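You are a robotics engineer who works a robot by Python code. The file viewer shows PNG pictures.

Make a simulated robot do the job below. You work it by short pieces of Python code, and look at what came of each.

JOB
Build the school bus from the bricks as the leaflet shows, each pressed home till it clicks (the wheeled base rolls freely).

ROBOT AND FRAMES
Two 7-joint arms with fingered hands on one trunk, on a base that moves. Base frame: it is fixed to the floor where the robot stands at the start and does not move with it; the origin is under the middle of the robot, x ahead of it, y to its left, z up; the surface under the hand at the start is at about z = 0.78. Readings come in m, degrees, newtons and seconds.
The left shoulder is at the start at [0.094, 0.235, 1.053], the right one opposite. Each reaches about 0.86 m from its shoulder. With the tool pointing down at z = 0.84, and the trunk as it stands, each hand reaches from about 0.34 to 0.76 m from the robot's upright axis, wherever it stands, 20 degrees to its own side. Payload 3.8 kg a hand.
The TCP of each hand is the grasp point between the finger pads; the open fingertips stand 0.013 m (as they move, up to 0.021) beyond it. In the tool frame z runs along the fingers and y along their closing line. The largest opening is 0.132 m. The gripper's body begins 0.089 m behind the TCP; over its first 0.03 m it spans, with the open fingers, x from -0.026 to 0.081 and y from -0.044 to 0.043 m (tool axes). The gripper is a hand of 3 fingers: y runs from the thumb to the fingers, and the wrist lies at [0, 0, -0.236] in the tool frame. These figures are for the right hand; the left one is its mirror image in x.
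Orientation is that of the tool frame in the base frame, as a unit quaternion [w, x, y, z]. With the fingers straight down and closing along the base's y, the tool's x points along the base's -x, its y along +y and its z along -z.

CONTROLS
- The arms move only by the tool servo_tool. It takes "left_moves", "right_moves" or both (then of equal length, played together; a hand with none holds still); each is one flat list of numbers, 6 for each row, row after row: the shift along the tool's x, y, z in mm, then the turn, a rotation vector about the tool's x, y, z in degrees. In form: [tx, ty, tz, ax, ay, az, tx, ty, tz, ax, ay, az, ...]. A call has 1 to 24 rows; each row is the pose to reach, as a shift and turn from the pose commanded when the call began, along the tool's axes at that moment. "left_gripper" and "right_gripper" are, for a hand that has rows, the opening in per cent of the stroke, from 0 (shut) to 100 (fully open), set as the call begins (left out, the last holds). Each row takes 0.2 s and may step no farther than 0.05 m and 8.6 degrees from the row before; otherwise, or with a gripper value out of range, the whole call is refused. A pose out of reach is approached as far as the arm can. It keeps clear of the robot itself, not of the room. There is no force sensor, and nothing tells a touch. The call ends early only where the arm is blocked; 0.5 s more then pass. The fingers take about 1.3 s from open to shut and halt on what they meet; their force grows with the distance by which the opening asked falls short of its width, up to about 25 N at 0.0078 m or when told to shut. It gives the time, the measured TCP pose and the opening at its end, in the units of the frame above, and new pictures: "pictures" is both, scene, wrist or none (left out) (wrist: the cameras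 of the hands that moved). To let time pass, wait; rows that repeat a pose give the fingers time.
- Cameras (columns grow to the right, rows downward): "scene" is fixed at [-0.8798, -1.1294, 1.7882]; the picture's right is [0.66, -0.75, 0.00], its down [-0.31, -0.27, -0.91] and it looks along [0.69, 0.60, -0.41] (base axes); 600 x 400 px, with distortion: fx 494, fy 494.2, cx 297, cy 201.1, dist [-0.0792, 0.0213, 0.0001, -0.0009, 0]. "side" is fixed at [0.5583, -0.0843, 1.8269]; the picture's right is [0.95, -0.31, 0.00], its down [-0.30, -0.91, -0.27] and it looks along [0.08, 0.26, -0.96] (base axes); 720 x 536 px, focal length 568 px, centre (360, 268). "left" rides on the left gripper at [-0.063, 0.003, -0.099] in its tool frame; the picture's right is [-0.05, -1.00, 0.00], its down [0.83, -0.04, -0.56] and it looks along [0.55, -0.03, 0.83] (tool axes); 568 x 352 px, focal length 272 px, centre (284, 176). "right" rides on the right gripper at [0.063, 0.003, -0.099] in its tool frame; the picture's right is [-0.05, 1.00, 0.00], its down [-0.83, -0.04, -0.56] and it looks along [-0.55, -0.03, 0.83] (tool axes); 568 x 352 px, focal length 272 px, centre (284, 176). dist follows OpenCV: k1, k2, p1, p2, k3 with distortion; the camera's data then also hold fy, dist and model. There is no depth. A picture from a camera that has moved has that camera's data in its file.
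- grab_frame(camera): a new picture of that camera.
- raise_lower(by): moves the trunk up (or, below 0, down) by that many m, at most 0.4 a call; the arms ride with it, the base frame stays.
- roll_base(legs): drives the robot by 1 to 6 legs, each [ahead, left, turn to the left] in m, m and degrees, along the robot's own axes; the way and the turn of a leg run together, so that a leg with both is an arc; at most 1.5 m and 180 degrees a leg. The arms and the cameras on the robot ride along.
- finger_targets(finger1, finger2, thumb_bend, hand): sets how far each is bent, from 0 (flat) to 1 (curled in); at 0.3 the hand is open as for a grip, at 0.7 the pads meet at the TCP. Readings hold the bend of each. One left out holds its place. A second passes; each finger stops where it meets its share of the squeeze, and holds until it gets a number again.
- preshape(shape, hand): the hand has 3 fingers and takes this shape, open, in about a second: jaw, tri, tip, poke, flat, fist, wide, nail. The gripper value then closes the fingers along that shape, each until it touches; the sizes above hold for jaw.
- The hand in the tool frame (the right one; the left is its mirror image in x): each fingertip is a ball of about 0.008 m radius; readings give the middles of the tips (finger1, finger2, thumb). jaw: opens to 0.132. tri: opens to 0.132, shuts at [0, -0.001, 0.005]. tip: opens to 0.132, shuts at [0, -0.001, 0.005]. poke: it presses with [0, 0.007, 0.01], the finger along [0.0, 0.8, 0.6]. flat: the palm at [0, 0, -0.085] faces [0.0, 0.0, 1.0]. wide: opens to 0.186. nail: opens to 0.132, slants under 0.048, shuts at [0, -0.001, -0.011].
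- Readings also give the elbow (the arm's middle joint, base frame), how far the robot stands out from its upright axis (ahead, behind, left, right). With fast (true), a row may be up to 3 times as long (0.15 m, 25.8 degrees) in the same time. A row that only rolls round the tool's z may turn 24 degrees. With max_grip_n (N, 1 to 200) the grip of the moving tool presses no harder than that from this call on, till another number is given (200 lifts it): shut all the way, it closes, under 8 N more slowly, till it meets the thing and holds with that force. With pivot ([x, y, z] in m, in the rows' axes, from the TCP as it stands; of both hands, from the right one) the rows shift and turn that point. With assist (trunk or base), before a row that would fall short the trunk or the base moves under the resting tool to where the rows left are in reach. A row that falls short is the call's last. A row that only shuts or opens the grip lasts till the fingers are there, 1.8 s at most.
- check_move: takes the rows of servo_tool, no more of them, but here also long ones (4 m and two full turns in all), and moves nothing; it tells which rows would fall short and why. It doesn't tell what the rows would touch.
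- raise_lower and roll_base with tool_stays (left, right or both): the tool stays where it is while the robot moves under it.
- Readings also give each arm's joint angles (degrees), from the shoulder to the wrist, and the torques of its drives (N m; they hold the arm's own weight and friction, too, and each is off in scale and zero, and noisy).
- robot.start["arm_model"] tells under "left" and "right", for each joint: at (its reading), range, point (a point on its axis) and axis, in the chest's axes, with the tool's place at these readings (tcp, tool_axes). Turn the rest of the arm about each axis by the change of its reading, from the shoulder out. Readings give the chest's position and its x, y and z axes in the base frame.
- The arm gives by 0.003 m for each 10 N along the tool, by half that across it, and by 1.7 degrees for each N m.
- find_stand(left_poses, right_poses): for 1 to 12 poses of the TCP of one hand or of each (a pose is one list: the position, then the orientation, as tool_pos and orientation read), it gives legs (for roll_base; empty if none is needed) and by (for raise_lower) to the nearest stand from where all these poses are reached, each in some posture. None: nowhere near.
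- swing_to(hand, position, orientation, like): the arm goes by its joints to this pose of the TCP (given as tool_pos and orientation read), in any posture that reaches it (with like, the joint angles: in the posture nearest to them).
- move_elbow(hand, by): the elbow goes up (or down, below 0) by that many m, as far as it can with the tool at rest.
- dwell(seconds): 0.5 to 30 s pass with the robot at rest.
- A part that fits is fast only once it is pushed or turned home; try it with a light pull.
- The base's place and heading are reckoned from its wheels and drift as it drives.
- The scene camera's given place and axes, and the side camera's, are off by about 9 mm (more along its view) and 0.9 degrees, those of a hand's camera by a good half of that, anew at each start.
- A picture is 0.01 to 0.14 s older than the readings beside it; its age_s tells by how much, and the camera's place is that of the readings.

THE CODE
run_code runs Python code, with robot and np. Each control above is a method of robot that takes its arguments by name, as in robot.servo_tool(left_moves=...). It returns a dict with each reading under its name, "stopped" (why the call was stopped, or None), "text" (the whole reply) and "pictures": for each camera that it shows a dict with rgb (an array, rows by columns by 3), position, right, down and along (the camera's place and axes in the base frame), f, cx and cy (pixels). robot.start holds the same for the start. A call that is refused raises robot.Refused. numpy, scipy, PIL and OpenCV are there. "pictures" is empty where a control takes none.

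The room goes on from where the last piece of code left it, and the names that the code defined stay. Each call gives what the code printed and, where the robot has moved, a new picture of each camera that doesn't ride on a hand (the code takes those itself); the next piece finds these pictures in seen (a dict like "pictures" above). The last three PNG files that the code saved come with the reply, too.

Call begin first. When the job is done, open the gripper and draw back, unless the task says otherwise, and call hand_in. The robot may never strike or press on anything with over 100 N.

Request:
begin()

```text
The code runs in /workdir/runs/start0.
time: 0.0
left_tool_pos: [0.3414, 0.2766, 1.0475]
left_orientation: [0.0, 0.0, 1.0, 0.0]
left_width: 0.1319
left_shape: jaw
left_bend: [0.3, 0.3, 0.3]
left_fingertips: [[-0.0128, 0.0736, 0.005], [0.0122, 0.0742, 0.0049], [0.0008, -0.0748, 0.0044]]
left_joint angles: [110.0, 93.8, -33.9, 124.6, -52.5, 115.2, -19.9]
left_joint torques: [5.66, 2.27, 4.8, -2.74, -0.08, 0.0, -0.05]
left_elbow: [0.2287, 0.5118, 1.141]
right_tool_pos: [0.4385, -0.0171, 1.0897]
right_orientation: [0.0, 0.001, 1.0, 0.0]
right_width: 0.1319
right_shape: jaw
right_bend: [0.3, 0.3, 0.3]
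right_fingertips: [[0.0117, 0.0743, 0.0052], [-0.012, 0.074, 0.0057], [-0.0007, -0.075, 0.0038]]
right_joint angles: [136.4, 43.1, -56.4, 88.6, 112.4, -115.2, -5.2]
right_joint torques: [11.2, 3.45, 8.05, -1.41, 0.14, 0.07, -0.12]
right_elbow: [0.3882, -0.2774, 1.1891]
trunk travel left (down, up): [-0.35, 0.132]
robot x, y, heading: [0.0016, -0.0014, 0.2]
stands out: [0.485, 0.28, 0.584, 0.349]
chest position: [0.0468, 0.0003, 1.0492]
chest axes: [[0.874, 0.0, -0.4859], [0.0, 1.0, 0.0], [0.4859, 0.0, 0.874]]
at 0 s; pictures: scene, side
```

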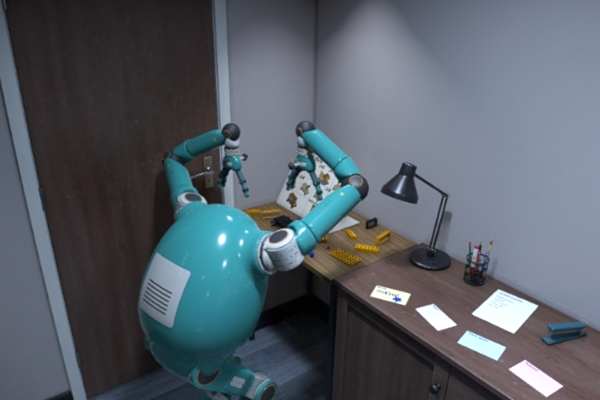

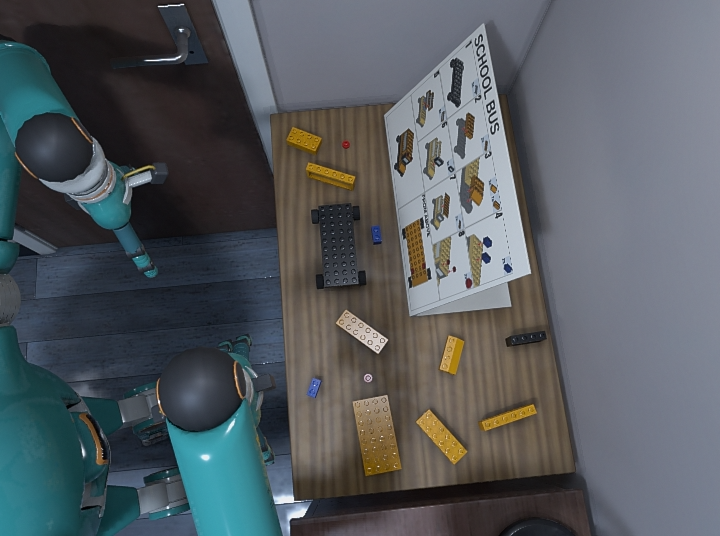

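```python
import numpy as np, cv2, json, time
from PIL import Image
print(robot.start.keys())
print(json.dumps(robot.start['arm_model'],default=str))
def save(p,name,s=1,crop=None):
    a=p['rgb'] if isinstance(p,dict) else p
    if crop: a=a[crop[1]:crop[3],crop[0]:crop[2]]
    if s!=1: a=cv2.resize(a,None,fx=s,fy=s,interpolation=cv2.INTER_CUBIC)
    Image.fromarray(a).save(name)
r=robot.grab_frame(camera='right')
print(r.keys()); print({k:v for k,v in r['pictures']['right'].items() if k!='rgb'})
save(r['pictures']['right'],'r.png',2)
l=robot.grab_frame(camera='left')
save(l['pictures']['left'],'l.png',2)
s=robot.grab_frame(camera='side')['pictures']['side']
print({k:v for k,v in s.items() if k!='rgb'})
save(s,'s.png',3,(260,10,590,510))
```

```text
dict_keys(['stopped', 'text', 'time', 'left_tool_pos', 'left_orientation', 'left_width', 'left_shape', 'left_bend', 'left_fingertips', 'left_joint angles', 'left_joint torques', 'left_elbow', 'right_tool_pos', 'right_orientation', 'right_width', 'right_shape', 'right_bend', 'right_fingertips', 'right_joint angles', 'right_joint torques', 'right_elbow', 'trunk travel left (down, up)', 'robot x, y, heading', 'stands out', 'chest position', 'chest axes', 'pictures', 'arm_model'])
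{"left": {"at": [109.99, 93.82, -33.88, 124.63, -52.49, 115.16, -19.87], "range": [[-66.0, 170.0], [-23.0, 147.0], [-147.0, 147.0], [2.0, 144.0], [-164.0, 164.0], [-115.0, 115.0], [-172.0, 172.0]], "point": [[0.02, 0.1739, 0.0], [0.0392, 0.2348, 0.0261], [0.0602, 0.3225, 0.0613], [0.1159, 0.5149, 0.1693], [0.131, 0.449, 0.2427], [0.1436, 0.2768, 0.3482], [0.1703, 0.2768, 0.3002]], "axis": [[0.0, -0.9553, -0.2955], [-0.3418, -0.2777, 0.8978], [-0.2173, -0.9061, -0.363], [0.9496, -0.1102, -0.2935], [-0.0625, 0.851, -0.5214], [0.8219, 0.3403, 0.4569], [-0.4859, 0.0002, 0.874]], "slides": [false, false, false, false, false, false, false], "tcp": [0.2584, 0.2767, 0.1417], "tool_axes": [[-0.874, -0.0004, -0.4859], [-0.0002, 1.0, -0.0004], [0.4859, -0.0002, -0.874]]}, "right": {"at": [136.39, 43.11, -56.44, 88.57, 112.41, -115.17, -5.21], "range": [[-66.0, 170.0], [-23.0, 147.0], [-147.0, 147.0], [2.0, 144.0], [-164.0, 164.0], [-115.0, 115.0], [-172.0, 172.0]], "point": [[0.02, -0.1739, 0.0], [0.0341, -0.2325, 0.0336], [0.0941, -0.2543, 0.1063], [0.2297, -0.2783, 0.2875], [0.2354, -0.1999, 0.3488], [0.2084, -0.0176, 0.4324], [0.2352, -0.0175, 0.3844]], "axis": [[0.0, -0.9553, 0.2955], [0.724, -0.2038, -0.659], [0.6204, -0.2252, 0.7513], [-0.77, -0.3568, 0.5289], [-0.1334, 0.9007, 0.4134], [0.8704, -0.093, 0.4836], [0.4858, 0.001, -0.8741]], "slides": [false, false, false, false, false, false, false], "tcp": [0.3232, -0.0174, 0.2258], "tool_axes": [[-0.8741, 0.0022, -0.4857], [0.0014, 1.0, 0.002], [0.4858, 0.001, -0.8741]]}}
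dict_keys(['stopped', 'text', 'taken', 'pictures'])
{'position': array([ 0.3756, -0.0139,  1.1874]), 'right': array([5.590e-02, 9.984e-01, 8.000e-04]), 'down': array([ 0.831 , -0.047 ,  0.5544]), 'along': array([ 0.5535, -0.0303, -0.8322]), 'f': 271.8, 'cx': 284.0, 'cy': 176.0, 'age_s': 0.034}
{'position': array([ 0.5583, -0.0843,  1.8269]), 'right': array([ 0.9504, -0.3109,  0.    ]), 'down': array([-0.2992, -0.9147, -0.2717]), 'along': array([ 0.0845,  0.2582, -0.9624]), 'f': 567.9, 'cx': 360.0, 'cy': 268.0, 'age_s': 0.1}
at 0 s; pictures: r.png, l.png, s.png
```

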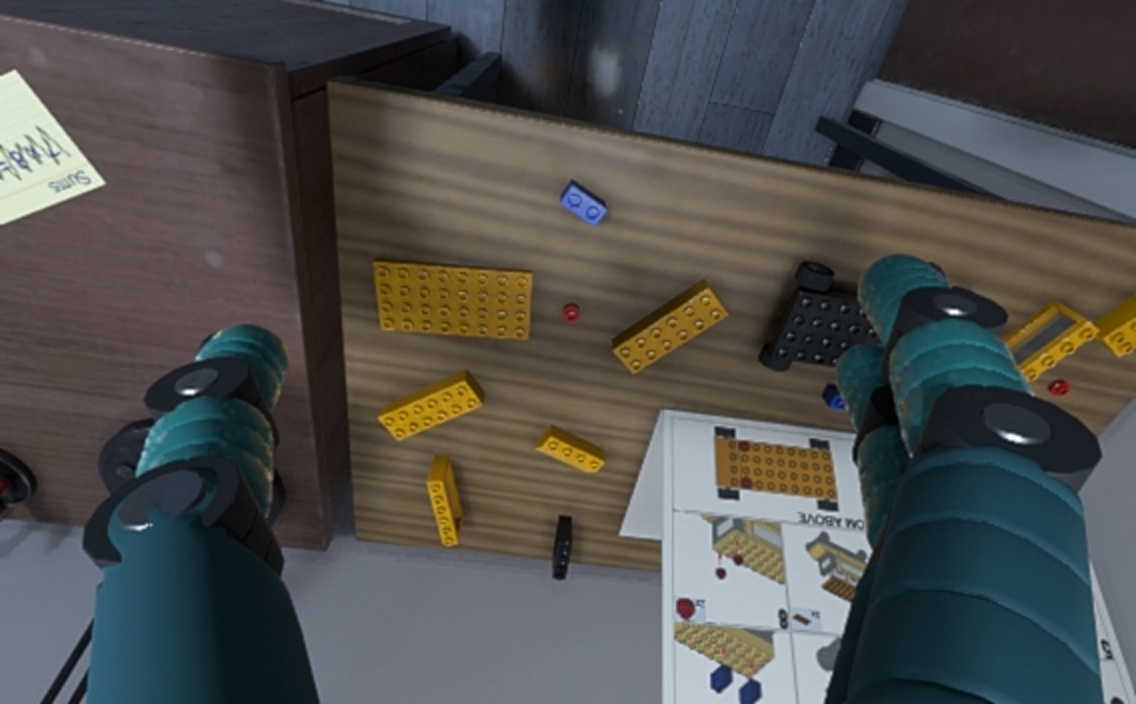

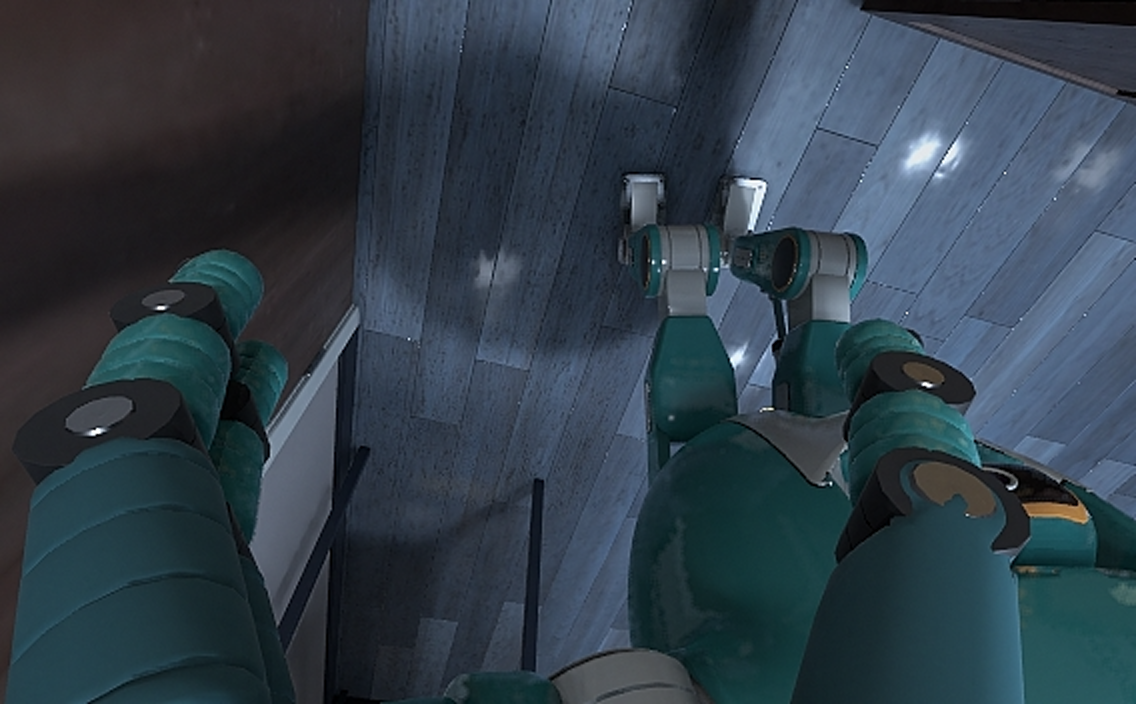

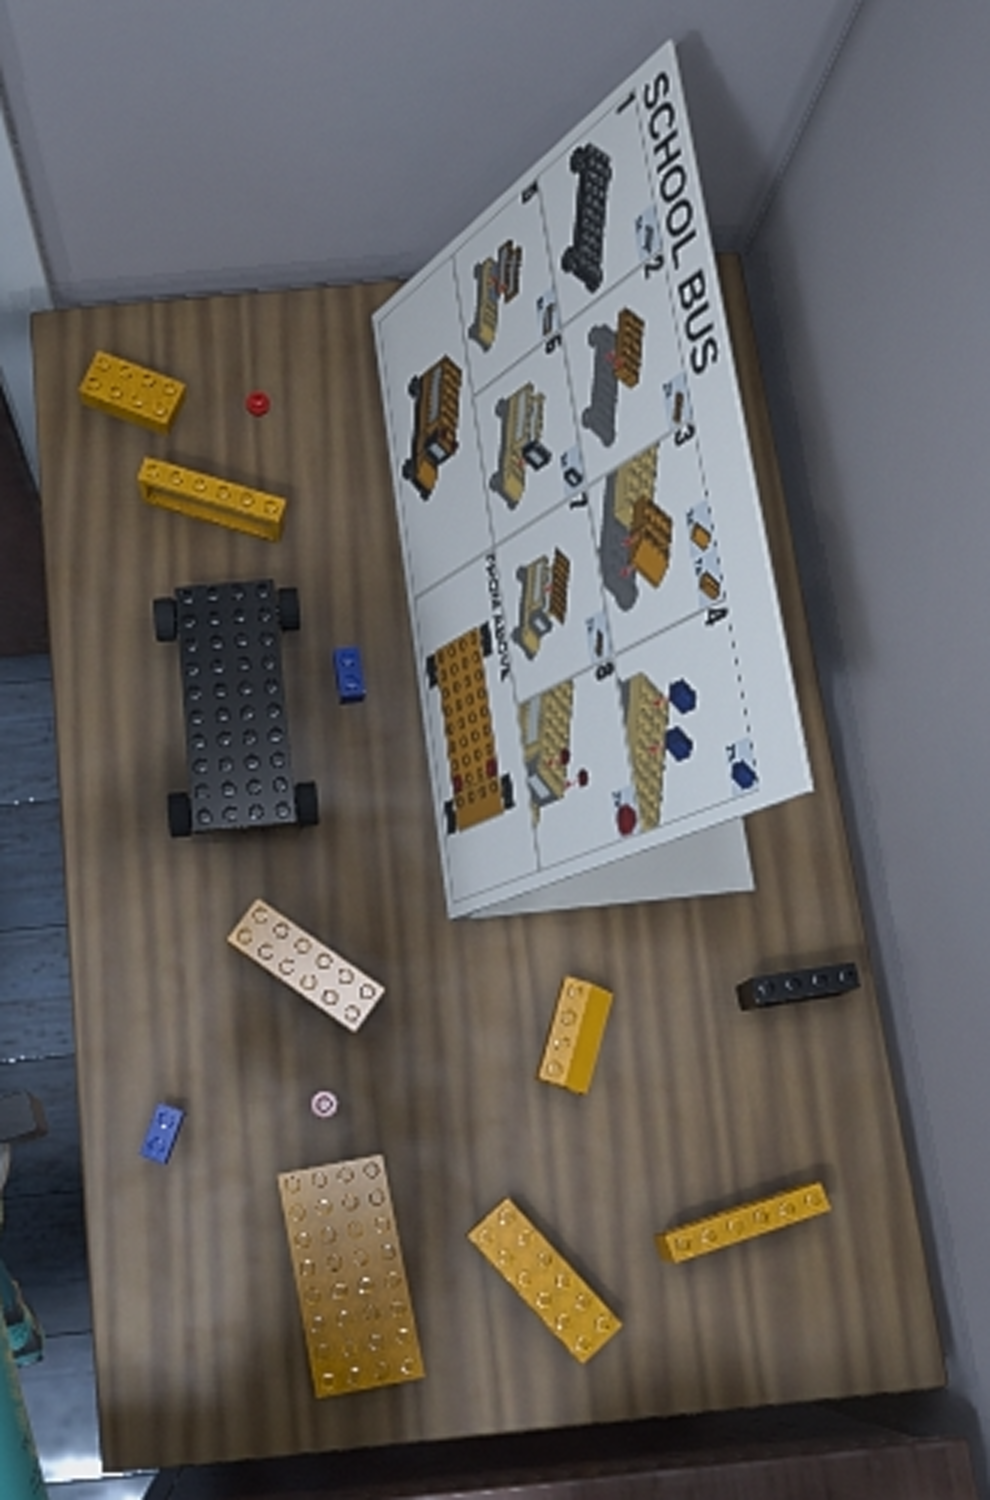

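```python
from scipy.spatial.transform import Rotation as Rot, Slerp
np.set_printoptions(precision=4,suppress=True,linewidth=150)
def ray(p,u,v):
    d=np.array(p['along'])+np.array(p['right'])*(u-p['cx'])/p['f']+np.array(p['down'])*(v-p['cy'])/p['f']
    return d/np.linalg.norm(d)
def onz(p,u,v,z):
    d=ray(p,u,v); o=np.array(p['position']); return o+d*(z-o[2])/d[2]
def proj(p,X):
    X=np.asarray(X,float)-np.array(p['position'])
    z=X@np.array(p['along'])
    return np.stack([p['cx']+p['f']*(X@np.array(p['right']))/z,p['cy']+p['f']*(X@np.array(p['down']))/z],-1)
def tri(obs):
    A=np.zeros((3,3));b=np.zeros(3)
    for p,u,v in obs:
        d=ray(p,u,v);M=np.eye(3)-np.outer(d,d);A+=M;b+=M@np.array(p['position'])
    return np.linalg.solve(A,b)
S0=s; R0=r['pictures']['right']
for n,(u,v) in dict(tableNL=(271,114),tableNR=(294,500),tableFR=(575,472),tableFL=(506,95),leafBL=(385,116),leafBR=(410,316),base=(339,245),b24=(304,139),win1=(331,175),red1=(346,145),blue1=(376,234),b26a=(362,331),red2=(368,378),blue2=(314,387),roof=(377,435),b26b=(442,436),win2=(509,418),slope=(452,355),wind=(526,339)).items():
    print(n,onz(S0,u,v,0.78))
print(tri([(S0,368,378),(R0,571/2,312/2)]),tri([(S0,346,145),(R0,1059/2,387/2)]),tri([(S0,294,500),(R0,329/2,82/2)]),tri([(S0,410,316),(R0,664/2,410/2)]))
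```

```text
tableNL [0.578  0.5694 0.78  ]
tableNR [ 0.4138 -0.1617  0.78  ]
tableFR [ 0.891  -0.2701  0.78  ]
tableFL [1.0581 0.4595 0.78  ]
leafBL [0.8012 0.4915 0.78  ]
leafBR [0.7101 0.0788 0.78  ]
base [0.6259 0.2532 0.78  ]
b24 [0.6266 0.493  0.78  ]
win1 [0.6552 0.3991 0.78  ]
red1 [0.7041 0.4533 0.78  ]
blue1 [0.7012 0.2523 0.78  ]
b26a [0.6159 0.0799 0.78  ]
red2 [ 0.5995 -0.0052  0.78  ]
blue2 [0.5016 0.0099 0.78  ]
roof [ 0.5834 -0.1045  0.78  ]
b26b [ 0.692  -0.1418  0.78  ]
win2 [ 0.8163 -0.1501  0.78  ]
slope [ 0.7592 -0.0137  0.78  ]
wind [ 0.8997 -0.0286  0.78  ]
[ 0.5971 -0.0151  0.7983] [0.7108 0.4454 0.7768] [ 0.4166 -0.1606  0.8181] [0.7082 0.0672 0.7941]
at 0 s; pictures: none, as the robot has not moved
```

```python
ST={'last':robot.start}
def q2R(q): return Rot.from_quat([q[1],q[2],q[3],q[0]]).as_matrix()
def R2q(R):
    q=Rot.from_matrix(R).as_quat(); return [float(q[3]),float(q[0]),float(q[1]),float(q[2])]
def pose(h,r=None):
    r=r or ST['last']; return np.array(r[h+'_tool_pos'],float),q2R(r[h+'_orientation'])
def Rz(a): return Rot.from_euler('z',a,degrees=True).as_matrix()
def Ry(a): return Rot.from_euler('y',a,degrees=True).as_matrix()
def Rx(a): return Rot.from_euler('x',a,degrees=True).as_matrix()
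DOWN=np.diag([-1.,1,-1])
def Rd(yaw,tilt=0): return Rz(yaw)@Ry(-tilt)@DOWN   # tilt>0: fingers point toward heading yaw
CMD={h:pose(h) for h in('left','right')}
def upd(r):
    ST['last']=r
    if r.get('stopped'): print('STOPPED:',r['stopped'])
    return r
def rows_to(p0,R0,p1,R1,step=0.03,astep=7):
    dp=R0.T@(p1-p0); rv=Rot.from_matrix(R0.T@R1).as_rotvec(degrees=True)
    n=int(max(1,np.ceil(np.linalg.norm(dp)/step),np.ceil(np.linalg.norm(rv)/astep)))
    return n,dp,rv
def go(h,p1,R1=None,step=0.03,astep=7,grip=None,hold=0,**kw):
    p1=np.array(p1,float)
    if R1 is None: R1=CMD[h][1]
    while True:
        p0,R0=CMD[h]
        n,dp,rv=rows_to(p0,R0,p1,R1,step,astep)
        m=min(n,24-hold); rows=[]
        for i in range(1,m+1): rows+=list(dp*1000*i/n)+list(rv*i/n)
        if m==n: rows+=rows[-6:]*hold
        a={h+'_moves':[float(x) for x in rows]}
        if grip is not None: a[h+'_gripper']=float(grip)
        r=upd(robot.servo_tool(**a,**kw))
        CMD[h]=(p0+R0@dp*m/n,R0@Rot.from_rotvec(rv*m/n,degrees=True).as_matrix())
        if r.get('stopped'):
            print(r['text'][:600]); CMD[h]=pose(h); return r
        if m==n: return r
def err(h):
    p,R=pose(h); return (p-CMD[h][0])*1000, Rot.from_matrix(R@CMD[h][1].T).as_rotvec(degrees=True)
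def chk(h,p1,R1):
    p0,R0=CMD[h]; dp=R0.T@(np.array(p1)-p0); rv=Rot.from_matrix(R0.T@R1).as_rotvec(degrees=True)
    r=robot.check_move(**{h+'_moves':[float(x) for x in list(dp*1000)+list(rv)]}); return r['text']
def cam(c): return robot.grab_frame(camera=c)['pictures'][c]
# leaflet top
for z in (1.0,1.03,1.05,1.07): print(z,onz(S0,485,24,z),onz(S0,530,273,z))
print(chk('right',[0.60,0.26,0.96],Rd(-12.7,28)))
print(chk('right',[0.55,0.2,1.0],Rd(-12.7,20)))
```

```text
1.0 [0.9712 0.4855 1.    ] [0.8723 0.0503 1.    ]
1.03 [0.9562 0.4649 1.03  ] [0.8609 0.0454 1.03  ]
1.05 [0.9462 0.4511 1.05  ] [0.8533 0.0422 1.05  ]
1.07 [0.9362 0.4373 1.07  ] [0.8457 0.0389 1.07  ]
right hand would fall short: row 1 (row 1: the arm is stretched; short by 0.056 m and 5.0 degrees; no clear posture reaches the last pose from here; it does with the base 0.071 m ahead and 0.071 to the left; it does with the tool turned by [26.0, -6.0, 14.0] degrees about the base axes; with assist the robot looks for a place from which the rows are in reach)
right fingertips at the last pose, as now bent (base frame): [[0.609, 0.334, 0.95], [0.629, 0.329, 0.961], [0.586, 0.186, 0.956]]
every row is in reach
right fingertips at the last pose, as now bent (base frame): [[0.557, 0.274, 0.991], [0.579, 0.269, 0.999], [0.535, 0.126, 0.996]]
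at 0 s; pictures: scene, side
```

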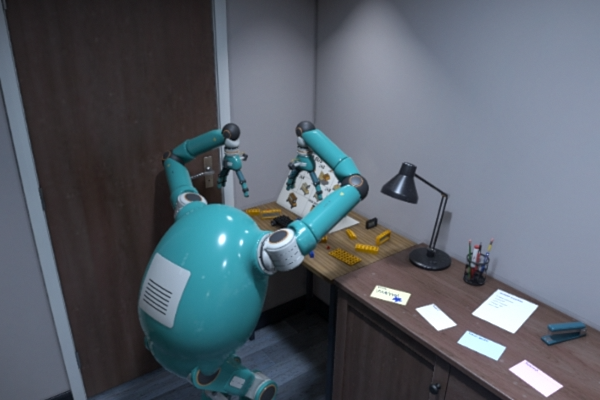

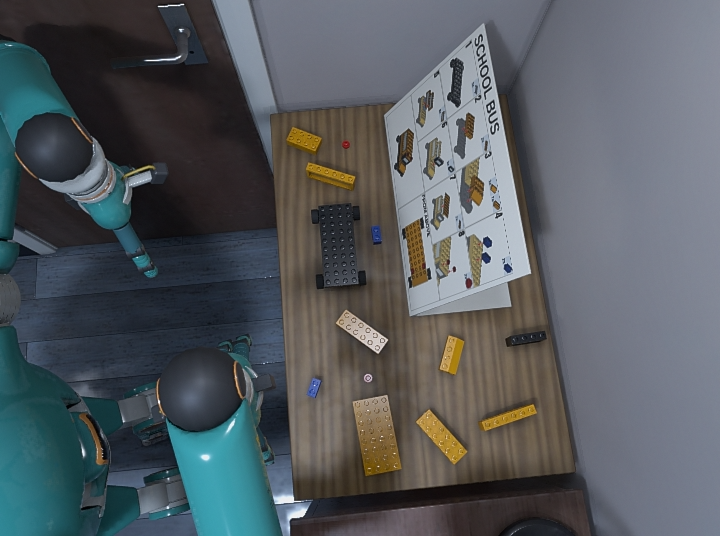

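```python
r=go('right',[0.57,0.17,1.0],Rd(0,25),step=0.04)
print(err('right')); print(r['text'])
P=cam('right'); L1=P
save(P['rgb'][::-1,::-1].copy(),'r.png',3)
```

```text
(array([0.7, 0.9, 1.1]), array([0.    , 0.4023, 0.    ]))
time: 1.9
left_tool_pos: [0.3415, 0.2766, 1.0476]
left_orientation: [0.0, 0.0, 1.0, 0.0]
left_width: 0.1319
left_shape: jaw
left_bend: [0.3, 0.3, 0.3]
left_fingertips: [[-0.0128, 0.0736, 0.005], [0.0122, 0.0742, 0.0049], [0.0008, -0.0748, 0.0044]]
left_joint angles: [109.8, 93.9, -33.9, 124.7, -52.6, 115.0, -20.0]
left_joint torques: [5.02, 2.68, 4.92, -2.78, -0.08, -0.1, -0.11]
left_elbow: [0.2331, 0.5186, 1.144]
right_tool_pos: [0.5707, 0.1709, 1.0011]
right_orientation: [0.213, 0.0, 0.977, 0.0]
right_width: 0.1319
right_shape: jaw
right_bend: [0.3, 0.3, 0.3]
right_fingertips: [[0.0117, 0.0743, 0.0052], [-0.012, 0.074, 0.0057], [-0.0007, -0.075, 0.0038]]
right_joint angles: [142.6, 13.1, -79.2, 56.1, 87.0, -89.1, -16.2]
right_joint torques: [12.06, 6.55, 6.9, -1.36, -0.38, 0.29, -0.1]
right_elbow: [0.3716, -0.1063, 1.173]
right joints allow a turn about the tool's z of: [190.0, -150.0]
trunk travel left (down, up): [-0.35, 0.132]
robot x, y, heading: [0.0016, -0.0014, 0.2]
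stands out: [0.596, 0.28, 0.584, 0.309]
chest position: [0.0462, -0.0001, 1.0503]
chest axes: [[0.8747, 0.0, -0.4846], [0.0, 1.0, 0.0], [0.4846, -0.0001, 0.8747]]
at 2 s; pictures: scene, side, r.png
```

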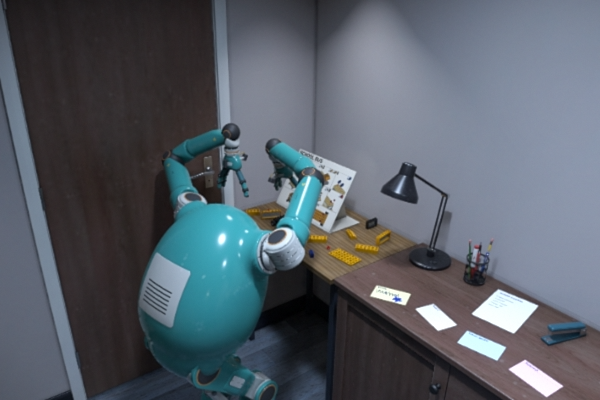

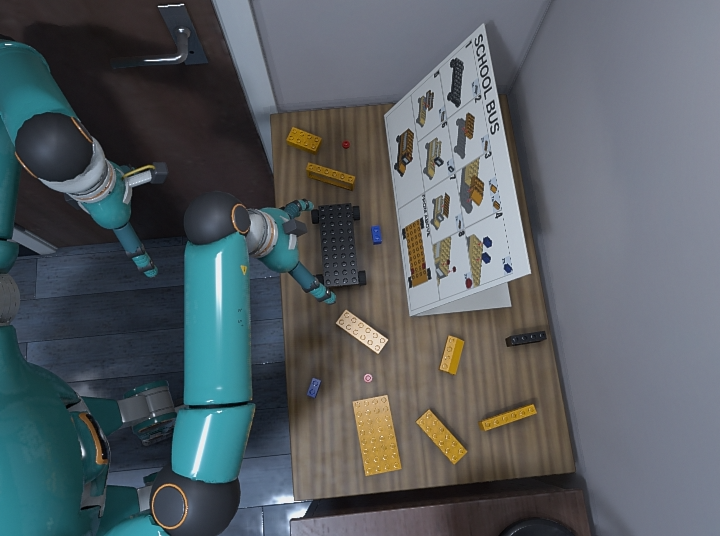

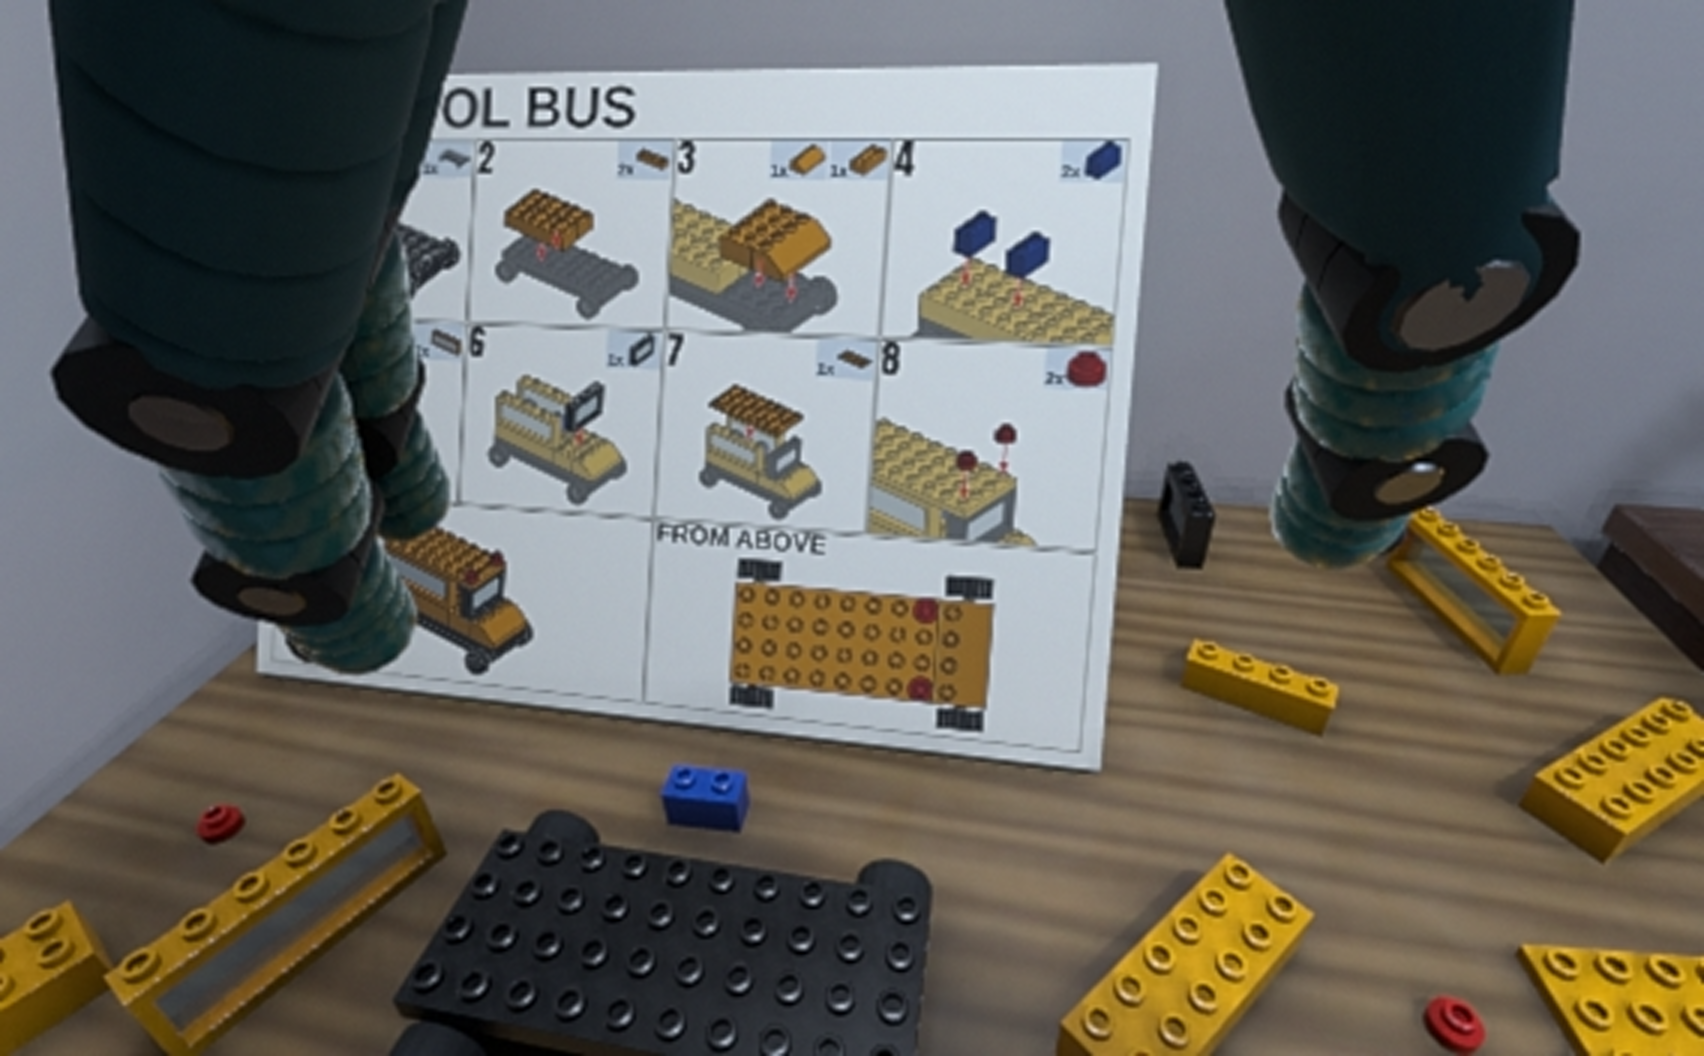

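```python
from scipy.optimize import least_squares
AM=robot.start['arm_model']
def fk(h,q):
    m=AM[h]; R=np.eye(3); t=np.zeros(3); pts=[]
    for i in range(7):
        a=np.array(m['axis'][i]); a=a/np.linalg.norm(a); p=np.array(m['point'][i])
        pts.append(R@p+t)
        Ri=Rot.from_rotvec(a*np.radians(q[i]-m['at'][i])).as_matrix()
        t=t+R@(p-Ri@p); R=R@Ri
    return R@np.array(m['tcp'])+t, R@np.array(m['tool_axes']).T, np.array(pts)
def chest(r=None):
    r=r or ST['last']; return np.array(r['chest position']),np.array(r['chest axes']).T
def fkw(h,q,ch=None):
    c,C=ch or chest(); p,R,pts=fk(h,q); return c+C@p,C@R,pts@C.T+c
for h in ('left','right'):
    p,R,pts=fkw(h,ST['last'][h+'_joint angles']); print(p,R2q(R),ST['last'][h+'_tool_pos']);print(pts)
for q in ([0,10,0,20,0,0,0],[30,10,0,90,0,0,0],[20,15,0,120,0,0,0],[30,20,0,130,0,60,0],[30,20,0,130,0,-60,0]):
    p,R,pts=fkw('left',q); print(q,p,R[:,2],'elbow',pts[3],'wrist',pts[5])
```

```text
[0.3412 0.2767 1.048 ] [0.0005506674751616843, -0.00014256125434000612, 0.999999796504925, -0.0002888455107923878] [0.3415, 0.2766, 1.0476]
[[0.0637 0.1738 1.0406]
 [0.0931 0.2347 1.0541]
 [0.1284 0.3225 1.0746]
 [0.2293 0.515  1.142 ]
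 [0.2783 0.4491 1.1986]
 [0.3409 0.2768 1.2843]
 [0.341  0.2768 1.2294]]
[0.5719 0.1706 1.0009] [0.21385997666898518, 0.0007460136510942777, 0.9768640394304182, -4.8067243055237265e-05] [0.5707, 0.1709, 1.0011]
[[ 0.0637 -0.174   1.0406]
 [ 0.0915 -0.2322  1.0652]
 [ 0.1773 -0.203   1.0991]
 [ 0.369  -0.1066  1.1748]
 [ 0.4203 -0.0235  1.195 ]
 [ 0.4732  0.1707  1.2157]
 [ 0.4963  0.1707  1.1658]]
[0, 10, 0, 20, 0, 0, 0] [-0.1734  0.3877  0.2326] [-0.1493  0.1632 -0.9752] elbow [-0.0644  0.2988  0.7485] wrist [-0.138   0.3491  0.463 ]
[30, 10, 0, 90, 0, 0, 0] [0.6375 0.206  0.688 ] [ 0.989  -0.1479 -0.0019] elbow [0.1089 0.281  0.7184] wrist [0.4038 0.2409 0.6885]
[20, 15, 0, 120, 0, 0, 0] [0.5556 0.2107 0.8743] [ 0.9196 -0.2081  0.3332] elbow [0.0537 0.3172 0.7236] wrist [0.3384 0.2599 0.7956]
[30, 20, 0, 130, 0, 60, 0] [0.3035 0.1833 1.1125] [-0.2144 -0.2723  0.938 ] elbow [0.1171 0.3352 0.7309] wrist [0.3541 0.2476 0.8909]
[30, 20, 0, 130, 0, -60, 0] [0.5771 0.2393 0.8135] [ 0.9442 -0.0354 -0.3274] elbow [0.1171 0.3352 0.7309] wrist [0.3541 0.2476 0.8909]
at 2 s; pictures: none, as the robot has not moved
```

```python
import datetime
for q in ([10,10,0,138,0,40,0],[15,12,-10,138,0,45,0],[15,12,10,138,0,45,0],[15,15,10,135,0,50,0],[15,15,15,135,0,50,-90],[15,15,15,135,0,50,90]):
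    p,R,pts=fkw('left',q); print(q,p,'z',R[:,2],'x',R[:,0],'elbow',pts[3],'wrist',pts[5])
q0=np.array(ST['last']['left_joint angles'])
q1=np.array([15,15,10,135,0,50,0])
for t in np.linspace(0,1,9):
    p,R,pts=fkw('left',q0+(q1-q0)*t); print(t,p,pts[3],pts[5])
print('handle',[onz(S0,115,63,z) for z in (0.95,1.0,1.05)])
print('doorframe foot',onz(S0,275,228,0.0), onz(S0,40,250,0.0))
```

```text
[10, 10, 0, 138, 0, 40, 0] [0.3476 0.2099 1.0603] z [ 0.3523 -0.171   0.9201] x [0.104  0.9842 0.143 ] elbow [-0.0083  0.2958  0.7287] wrist [0.2643 0.2503 0.8429]
[15, 12, -10, 138, 0, 45, 0] [0.3168 0.1614 1.0817] z [ 0.1839 -0.1849  0.9654] x [0.2883 0.9491 0.1268] elbow [0.021  0.2992 0.7234] wrist [0.2733 0.2051 0.8536]
[15, 12, 10, 138, 0, 45, 0] [0.327  0.2423 1.096 ] z [ 0.1817 -0.2027  0.9622] x [-0.0467  0.9756  0.2142] elbow [0.0222 0.3092 0.7252] wrist [0.284  0.2902 0.8686]
[15, 15, 10, 135, 0, 50, 0] [0.3258 0.2393 1.0847] z [ 0.1404 -0.256   0.9564] x [-0.0349  0.9641  0.2631] elbow [0.0244 0.3255 0.7288] wrist [0.2926 0.2997 0.8588]
[15, 15, 15, 135, 0, 50, -90] [0.3241 0.2594 1.0904] z [ 0.141  -0.2633  0.9543] x [-0.9827 -0.1536  0.1029] elbow [0.0242 0.328  0.7295] wrist [0.2908 0.3216 0.8649]
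[15, 15, 15, 135, 0, 50, 90] [0.3242 0.2593 1.0904] z [ 0.141  -0.2633  0.9543] x [ 0.9827  0.1536 -0.1029] elbow [0.0242 0.328  0.7295] wrist [0.2908 0.3216 0.8649]
0.0 [0.3412 0.2767 1.048 ] [0.2293 0.515  1.142 ] [0.3409 0.2768 1.2843]
0.125 [0.3173 0.2089 1.0075] [0.2725 0.5006 1.0977] [0.3723 0.2531 1.233 ]
0.25 [0.2775 0.1526 0.9899] [0.2982 0.4852 1.0365] [0.3922 0.2388 1.1776]
0.375 [0.2385 0.1123 0.9999] [0.3017 0.4685 0.9654] [0.4014 0.2333 1.1209]
0.5 [0.2161 0.0923 1.0317] [0.2813 0.4495 0.8925] [0.4008 0.2359 1.0644]
0.625 [0.2193 0.0952 1.0714] [0.2383 0.4269 0.8261] [0.3905 0.2455 1.0089]
0.75 [0.247  0.1222 1.1018] [0.1765 0.3993 0.7736] [0.3698 0.2607 0.955 ]
0.875 [0.2883 0.1718 1.1085] [0.1026 0.3657 0.7402] [0.3375 0.2796 0.9041]
1.0 [0.3258 0.2393 1.0847] [0.0244 0.3255 0.7288] [0.2926 0.2997 0.8588]
handle [array([0.3376, 0.6487, 0.95  ]), array([0.3502, 0.6069, 1.    ]), array([0.3628, 0.5651, 1.05  ])]
doorframe foot [0.4873 0.6307 0.    ] [-0.2874  0.8013  0.    ]
at 2 s; pictures: none, as the robot has not moved
```

```python
go('right',[0.50,-0.08,1.03],Rd(0,15),step=0.045)
def swingq(h,q):
    p,R,pts=fkw(h,q)
    r=upd(robot.swing_to(hand=h,position=[float(x) for x in p],orientation=R2q(R),like=[float(x) for x in q]))
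    CMD[h]=(p,R) if not r.get('stopped') else pose(h)
    print(r[h+'_joint angles'],r[h+'_tool_pos'],r[h+'_elbow'],r['stands out']); return r
qa=np.array([55,50,0,128,-40,70,-10]); qb=np.array([8,12,10,135,0,45,0])
for a,b in((q0,qa),(qa,qb)):
  for t in np.linspace(0,1,5):
    p,R,pts=fkw('left',a+(b-a)*t); print(t,p,pts[3],pts[5])
```

```text
0.0 [0.3412 0.2768 1.0486] [0.2291 0.5152 1.1424] [0.3408 0.277  1.2848]
0.25 [0.3345 0.1948 1.0107] [0.2753 0.4997 1.0916] [0.3725 0.2563 1.2357]
0.5 [0.3114 0.1248 0.9986] [0.2984 0.4838 1.0203] [0.3941 0.2503 1.1809]
0.75 [0.2945 0.0784 1.0167] [0.2922 0.4665 0.9391] [0.4056 0.2585 1.1217]
1.0 [0.3029 0.0664 1.0523] [0.2556 0.446  0.8599] [0.4052 0.2793 1.0581]
0.0 [0.3029 0.0664 1.0523] [0.2556 0.446  0.8599] [0.4052 0.2793 1.0581]
0.25 [0.2936 0.0856 1.0749] [0.2027 0.4219 0.8005] [0.3893 0.2839 0.9892]
0.5 [0.3064 0.1268 1.0892] [0.1344 0.3921 0.7577] [0.3591 0.2904 0.927 ]
0.75 [0.3294 0.1856 1.0819] [0.0581 0.3557 0.7355] [0.3166 0.2975 0.8742]
1.0 [0.3465 0.2554 1.0489] [-0.0183  0.3127  0.7351] [0.2643 0.3038 0.8328]
at 4 s; pictures: scene, side
```

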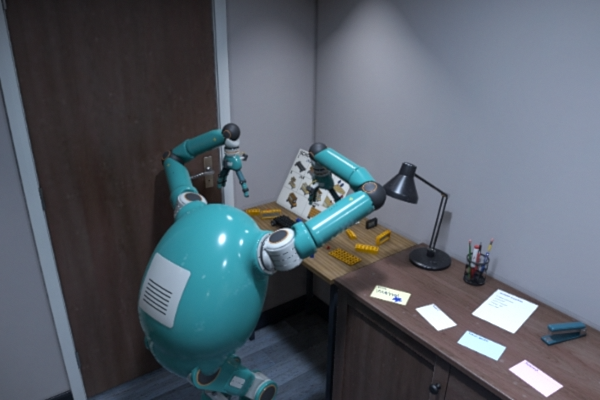

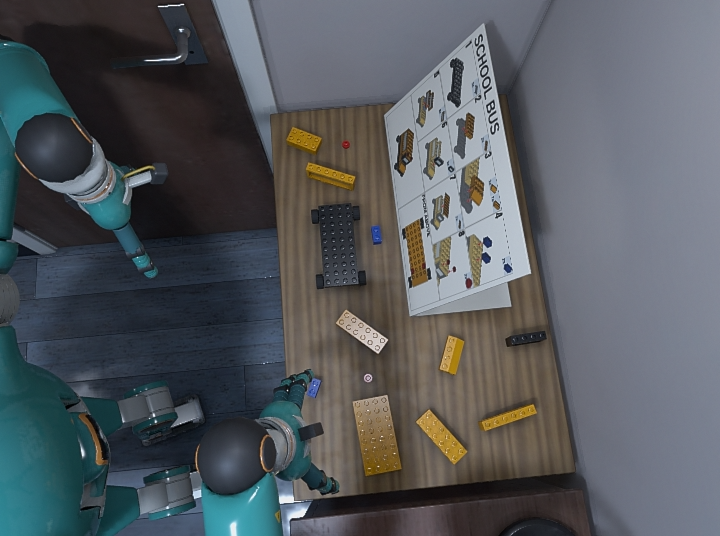

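```python
print(chk('left',[0.52,0.27,1.0],Rd(0,75)))
r=go('left',[0.52,0.27,1.0],Rd(0,75),step=0.04)
print(r['left_joint angles'],r['left_elbow'],r['stands out'])
r=upd(robot.move_elbow(hand='left',by=-0.3))
print(r['left_joint angles'],r['left_elbow'],r['stands out'])
```

```text
left hand would fall short: row 1 (row 1: joint 4 at its end (1 is at the shoulder); short by 0.052 m and 22.0 degrees; the last pose is in reach with the trunk moved by 0.05 m; with assist the robot looks for a place from which the rows are in reach)
left fingertips at the last pose, as now bent (base frame): [[0.528, 0.344, 1.01], [0.522, 0.344, 0.987], [0.524, 0.195, 0.999]]
[13.8, 109.8, 41.7, 144.8, -110.1, 72.2, -13.1] [0.1433, 0.5385, 1.1479] [0.523, 0.28, 0.606, 0.42]
[14.0, 109.8, 41.5, 144.8, -110.0, 72.3, -13.1] [0.1433, 0.5385, 1.1479] [0.523, 0.28, 0.606, 0.421]
at 7 s; pictures: scene, side
```

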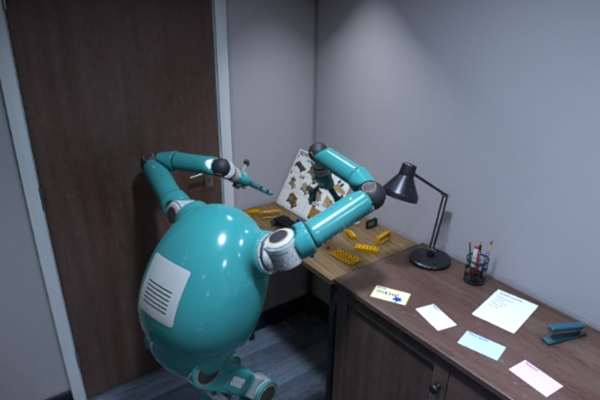

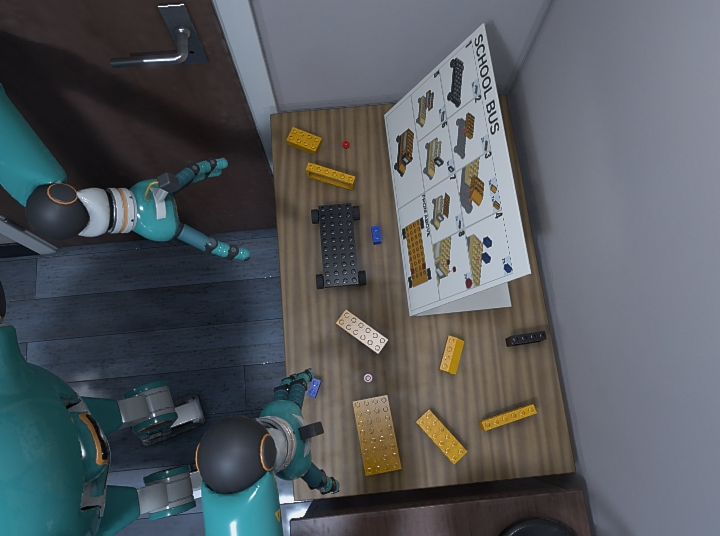

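```python
print(r['text'][:400]); print(err('left'))
q0=np.array(ST['last']['left_joint angles'])
qa=np.array([20,45,15,135,-70,30,-10]); qb=np.array([8,12,10,135,0,45,0])
for a,b in((q0,qa),(qa,qb),(q0,qb)):
  print()
  for t in np.linspace(0,1,5):
    p,R,pts=fkw('left',a+(b-a)*t); print(t,p,pts[3],pts[5])
```

```text
time: 7.3
left_tool_pos: [0.4664, 0.2722, 1.0147]
left_orientation: [0.441, -0.002, 0.898, 0.0]
left_width: 0.1319
left_shape: jaw
left_bend: [0.3, 0.3, 0.3]
left_fingertips: [[-0.0128, 0.0736, 0.005], [0.0122, 0.0742, 0.0049], [0.0008, -0.0748, 0.0044]]
left_joint angles: [14.0, 109.8, 41.5, 144.8, -110.0, 72.3, -13.1]
left_joint torques: [3.67, 5.36, 4.98, -2.97, -0.83, -0.19, -0.05]
left_elbow:
(array([-53.6,   2.2,  14.7]), array([-0.1404, 22.6895,  0.1829]))

0.0 [0.4665 0.2723 1.0141] [0.1437 0.5381 1.1473] [0.2797 0.2719 1.1587]
0.25 [0.4537 0.2488 0.9655] [0.1251 0.5608 1.059 ] [0.2966 0.3247 1.1247]
0.5 [0.4441 0.2093 0.952 ] [0.108  0.5561 0.9673] [0.3086 0.3608 1.0724]
0.75 [0.4441 0.1779 0.9682] [0.0936 0.5243 0.8804] [0.3171 0.3729 1.0092]
1.0 [0.4559 0.1679 0.9939] [0.0825 0.4679 0.806 ] [0.3231 0.3571 0.9448]

0.0 [0.4559 0.1679 0.9939] [0.0825 0.4679 0.806 ] [0.3231 0.3571 0.9448]
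0.25 [0.4216 0.1592 0.9987] [0.0571 0.4347 0.7779] [0.3108 0.3485 0.9109]
0.5 [0.3909 0.169  1.0179] [0.031  0.3973 0.7565] [0.2963 0.3364 0.8805]
0.75 [0.3661 0.2017 1.039 ] [0.0054 0.3563 0.742 ] [0.2805 0.3213 0.8541]
1.0 [0.3465 0.2553 1.0481] [-0.0185  0.3127  0.7346] [0.2641 0.3037 0.8321]

0.0 [0.4665 0.2723 1.0141] [0.1437 0.5381 1.1473] [0.2797 0.2719 1.1587]
0.25 [0.3893 0.2282 0.9114] [0.1074 0.563  1.0139] [0.2966 0.3458 1.0942]
0.5 [0.3271 0.1561 0.9371] [0.0612 0.5279 0.8857] [0.2949 0.3812 1.0011]
0.75 [0.3182 0.1653 1.0231] [0.0154 0.439  0.7866] [0.2805 0.3662 0.9045]
1.0 [0.3465 0.2553 1.0481] [-0.0185  0.3127  0.7346] [0.2641 0.3037 0.8321]
at 7 s; pictures: none, as the robot has not moved
```

```python
swingq('left',qa)
r=swingq('left',[0,10,8,138,0,48,0])
```

```text
Traceback (most recent call last):
  File "code10", line 2, in <module>
    swingq('left',qa)
    ~~~~~~^^^^^^^^^^^
  File "code7", line 5, in swingq
    r=upd(robot.swing_to(hand=h,position=[float(x) for x in p],orientation=R2q(R),like=[float(x) for x in q]))
          ~~~~~~~~~~~~~~^^^^^^^^^^^^^^^^^^^^^^^^^^^^^^^^^^^^^^^^^^^^^^^^^^^^^^^^^^^^^^^^^^^^^^^^^^^^^^^^^^^^^
Refused: it found no way there; nothing moved
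at 7 s; pictures: scene, side
```

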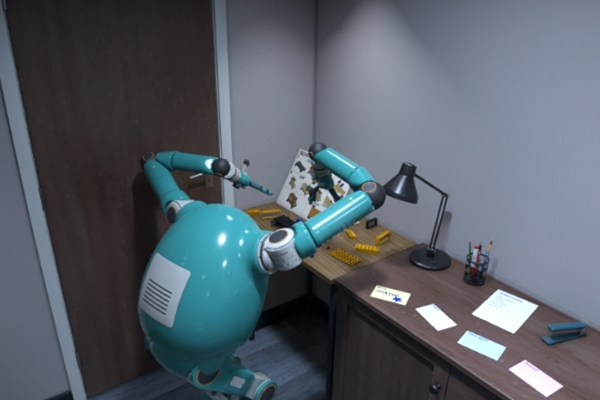

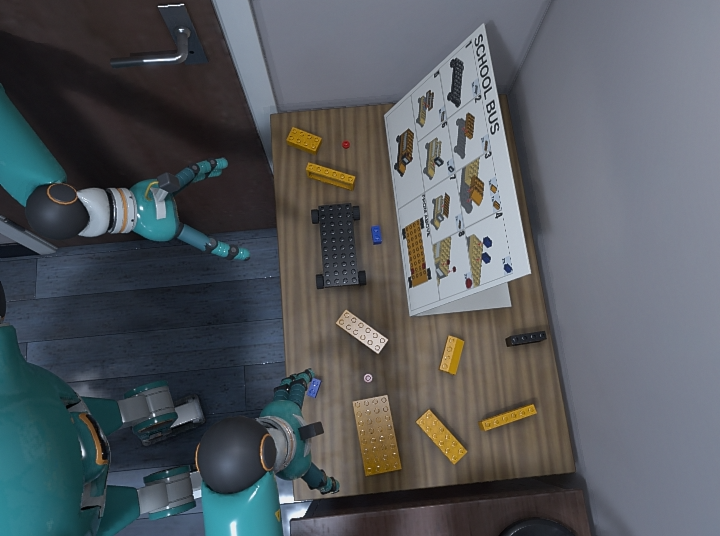

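```python
CMD['left']=pose('left')
def okmove(h,p,R):
    t=chk(h,p,R); 
    if not t.startswith('every'): print(t.split('\n')[0]); return False
    return True
p=[0.56,0.22,1.0];R=Rd(0,65)
if okmove('left',p,R):
    r=go('left',p,R,step=0.04)
    print(r['left_joint angles'],r['left_elbow'],r['stands out'],err('left'))
    r=upd(robot.move_elbow(hand='left',by=-0.3))
    print(r['text'][:200])
    print(r['left_joint angles'],r['left_elbow'],r['stands out'])
```

```text
[-11.9, 134.4, 46.1, 134.7, -142.0, 60.5, 17.4] [0.2189, 0.462, 1.2229] [0.584, 0.28, 0.537, 0.42] (array([ 1.7,  0.4, -2.3]), array([0.    , 0.1631, 0.    ]))
time: 10.6
left_tool_pos: [0.5615, 0.2209, 0.9976]
left_orientation: [0.537, 0.0, 0.844, 0.001]
left_width: 0.1319
left_shape: jaw
left_bend: [0.3, 0.3, 0.3]
left_fingertips: [[-0.0128, 0.0736, 0.005]
[-61.2, 128.5, 98.1, 133.9, -145.5, 71.9, 0.8] [0.2377, 0.4948, 1.1343] [0.583, 0.28, 0.565, 0.421]
at 11 s; pictures: scene, side
```

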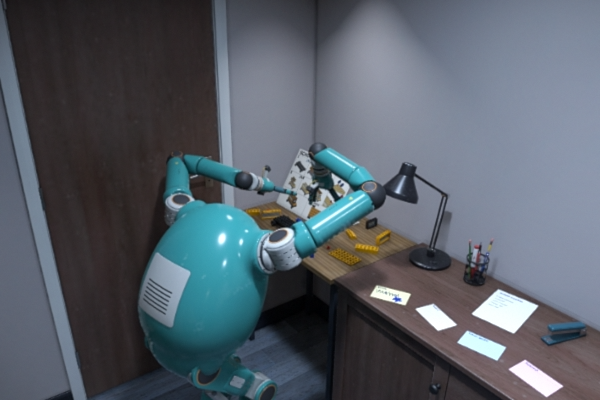

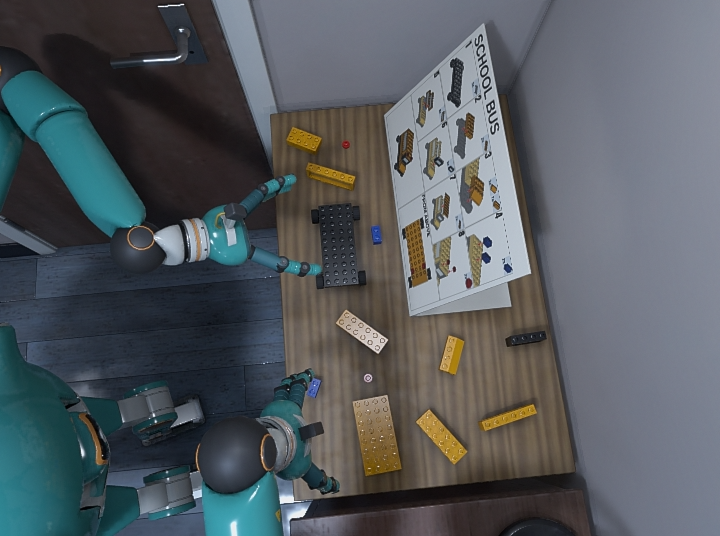

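```python
def ik(h,p,R,q0,w=0.002,ch=None,elbow=None,we=0.3):
    lo=np.array(AM[h]['range'])[:,0]+2; hi=np.array(AM[h]['range'])[:,1]-2
    q0=np.clip(np.array(q0,float),lo+.1,hi-.1)
    def f(q):
        pp,RR,pts=fkw(h,q,ch)
        e=[(pp-p)*100,Rot.from_matrix(RR@R.T).as_rotvec()*20,(q-q0)*w]
        if elbow is not None: e.append((pts[3]-elbow)*we)
        return np.concatenate(e)
    s=least_squares(f,q0,bounds=(lo,hi)); return s.x,np.linalg.norm(s.fun[:6])
def showpath(h,a,b,n=6):
    a=np.array(a,float);b=np.array(b,float)
    for t in np.linspace(0,1,n):
        p,R,pts=fkw(h,a+(b-a)*t); print(round(t,2),p,'el',pts[3],'wr',pts[5])
q0=np.array(ST['last']['left_joint angles'])
qa,e=ik('left',np.array([0.53,0.22,1.0]),Rd(0,65),[30,85,0,135,-90,60,0],w=0.01);print(qa,e);showpath('left',q0,qa)
qb,e=ik('left',np.array([0.53,0.2,1.0]),Rd(-10,95),[35,35,0,130,-70,20,0],w=0.01);print(qb,e);showpath('left',qa,qb)
showpath('left',qb,[0,10,8,138,-30,48,0])
```

```text
[  69.1625   58.2697  -10.4551  142.     -146.6473  105.0723  -34.2604] 1.6758296341792531
0.0 [0.561  0.219  0.9974] el [0.2363 0.4939 1.1351] wr [0.347  0.2186 1.0974]
0.2 [0.5458 0.3524 1.0649] el [0.1636 0.5272 1.1542] wr [0.3306 0.2802 1.1303]
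0.4 [0.5073 0.4504 1.0746] el [0.1114 0.5552 1.1059] wr [0.3108 0.3342 1.1354]
0.6 [0.4968 0.4661 1.0286] el [0.118  0.5609 1.0197] wr [0.309  0.3511 1.1143]
0.8 [0.5255 0.3801 0.9884] el [0.1904 0.529  0.9461] wr [0.328  0.3113 1.0982]
1.0 [0.5429 0.2202 1.0029] el [0.2982 0.4544 0.9302] wr [0.3342 0.2209 1.1136]
[  35.1568    6.7652   11.2193  142.     -162.       49.5598  -96.3317] 2.506717475792251
0.0 [0.5429 0.2202 1.0029] el [0.2982 0.4544 0.9302] wr [0.3342 0.2209 1.1136]
0.2 [0.5485 0.1698 0.993 ] el [0.2874 0.4241 0.8718] wr [0.3382 0.2225 1.0868]
0.4 [0.5502 0.1411 0.9944] el [0.263  0.3895 0.8186] wr [0.3397 0.2275 1.058 ]
0.6 [0.5517 0.1379 1.    ] el [0.2275 0.3506 0.7741] wr [0.338  0.235  1.0268]
0.8 [0.5525 0.1597 1.0014] el [0.1839 0.308  0.7412] wr [0.3319 0.244  0.9931]
1.0 [0.5483 0.2023 0.9923] el [0.1362 0.2623 0.7218] wr [0.3202 0.2532 0.9574]
0.0 [0.5483 0.2023 0.9923] el [0.1362 0.2623 0.7218] wr [0.3202 0.2532 0.9574]
0.2 [0.5113 0.1421 0.952 ] el [0.096  0.2729 0.7175] wr [0.3092 0.2618 0.9269]
0.4 [0.4561 0.1035 0.9383] el [0.0551 0.2822 0.7183] wr [0.2941 0.2707 0.8977]
0.6 [0.3991 0.0947 0.9492] el [0.0144 0.2902 0.724 ] wr [0.275  0.2796 0.8702]
0.8 [0.3539 0.1185 0.9737] el [-0.0257  0.2968  0.7346] wr [0.2521 0.2885 0.845 ]
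1.0 [0.327  0.1725 0.9957] el [-0.0645  0.3018  0.75  ] wr [0.2256 0.2972 0.8225]
at 11 s; pictures: none, as the robot has not moved
```

```python
qe=np.array([0,10,8,138,0,48,0.])
N=6
init=np.array([q0+(qe-q0)*i/N for i in range(1,N)])
lo=np.array(AM['left']['range'])[:,0]+4; hi=np.array(AM['left']['range'])[:,1]-4
def f(x):
    Q=np.vstack([q0,x.reshape(-1,7),qe]); e=[np.diff(Q,axis=0).ravel()*0.02]
    for q in Q[1:-1]:
        p,R,pts=fkw('left',q)
        e.append([max(0,1.03-p[2])*60,max(0,0.44-p[0])*60,max(0,0.2-p[1])*60,max(0,p[1]-0.33)*60,max(0,p[0]-0.56)*60])
    return np.concatenate(e)
s_=least_squares(f,np.clip(init,lo+1,hi-1).ravel(),bounds=(np.tile(lo,N-1),np.tile(hi,N-1)))
WP=np.vstack([s_.x.reshape(-1,7),qe])
for q in WP:
    p,R,pts=fkw('left',q); print(q.round(),p,'el',pts[3],'wr',pts[5])
```

```text
[ -43.  111.   88.  132. -121.   63.    1.] [0.5326 0.3007 1.03  ] el [0.1487 0.534  1.1498] wr [0.3336 0.2991 1.1573]
[-26.  95.  77. 132. -97.  54.   1.] [0.486 0.33  1.03 ] el [0.072  0.5598 1.1028] wr [0.3024 0.3811 1.1696]
[-12.  76.  63. 130. -72.  46.   0.] [0.4516 0.33   1.03  ] el [0.021  0.5612 1.0085] wr [0.2765 0.4574 1.1245]
[ -0.  57.  47. 127. -48.  40.   0.] [0.4399 0.3297 1.03  ] el [0.0034 0.5237 0.8938] wr [0.2733 0.4969 1.0199]
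[ 10.  37.  30. 125. -24.  36.   0.] [0.4393 0.3132 1.0297] el [0.0169 0.4434 0.7916] wr [0.2946 0.4501 0.9027]
[  0.  10.   8. 138.   0.  48.   0.] [0.3157 0.253  1.0364] el [-0.0645  0.3018  0.75  ] wr [0.2256 0.2972 0.8225]
at 11 s; pictures: none, as the robot has not moved
```

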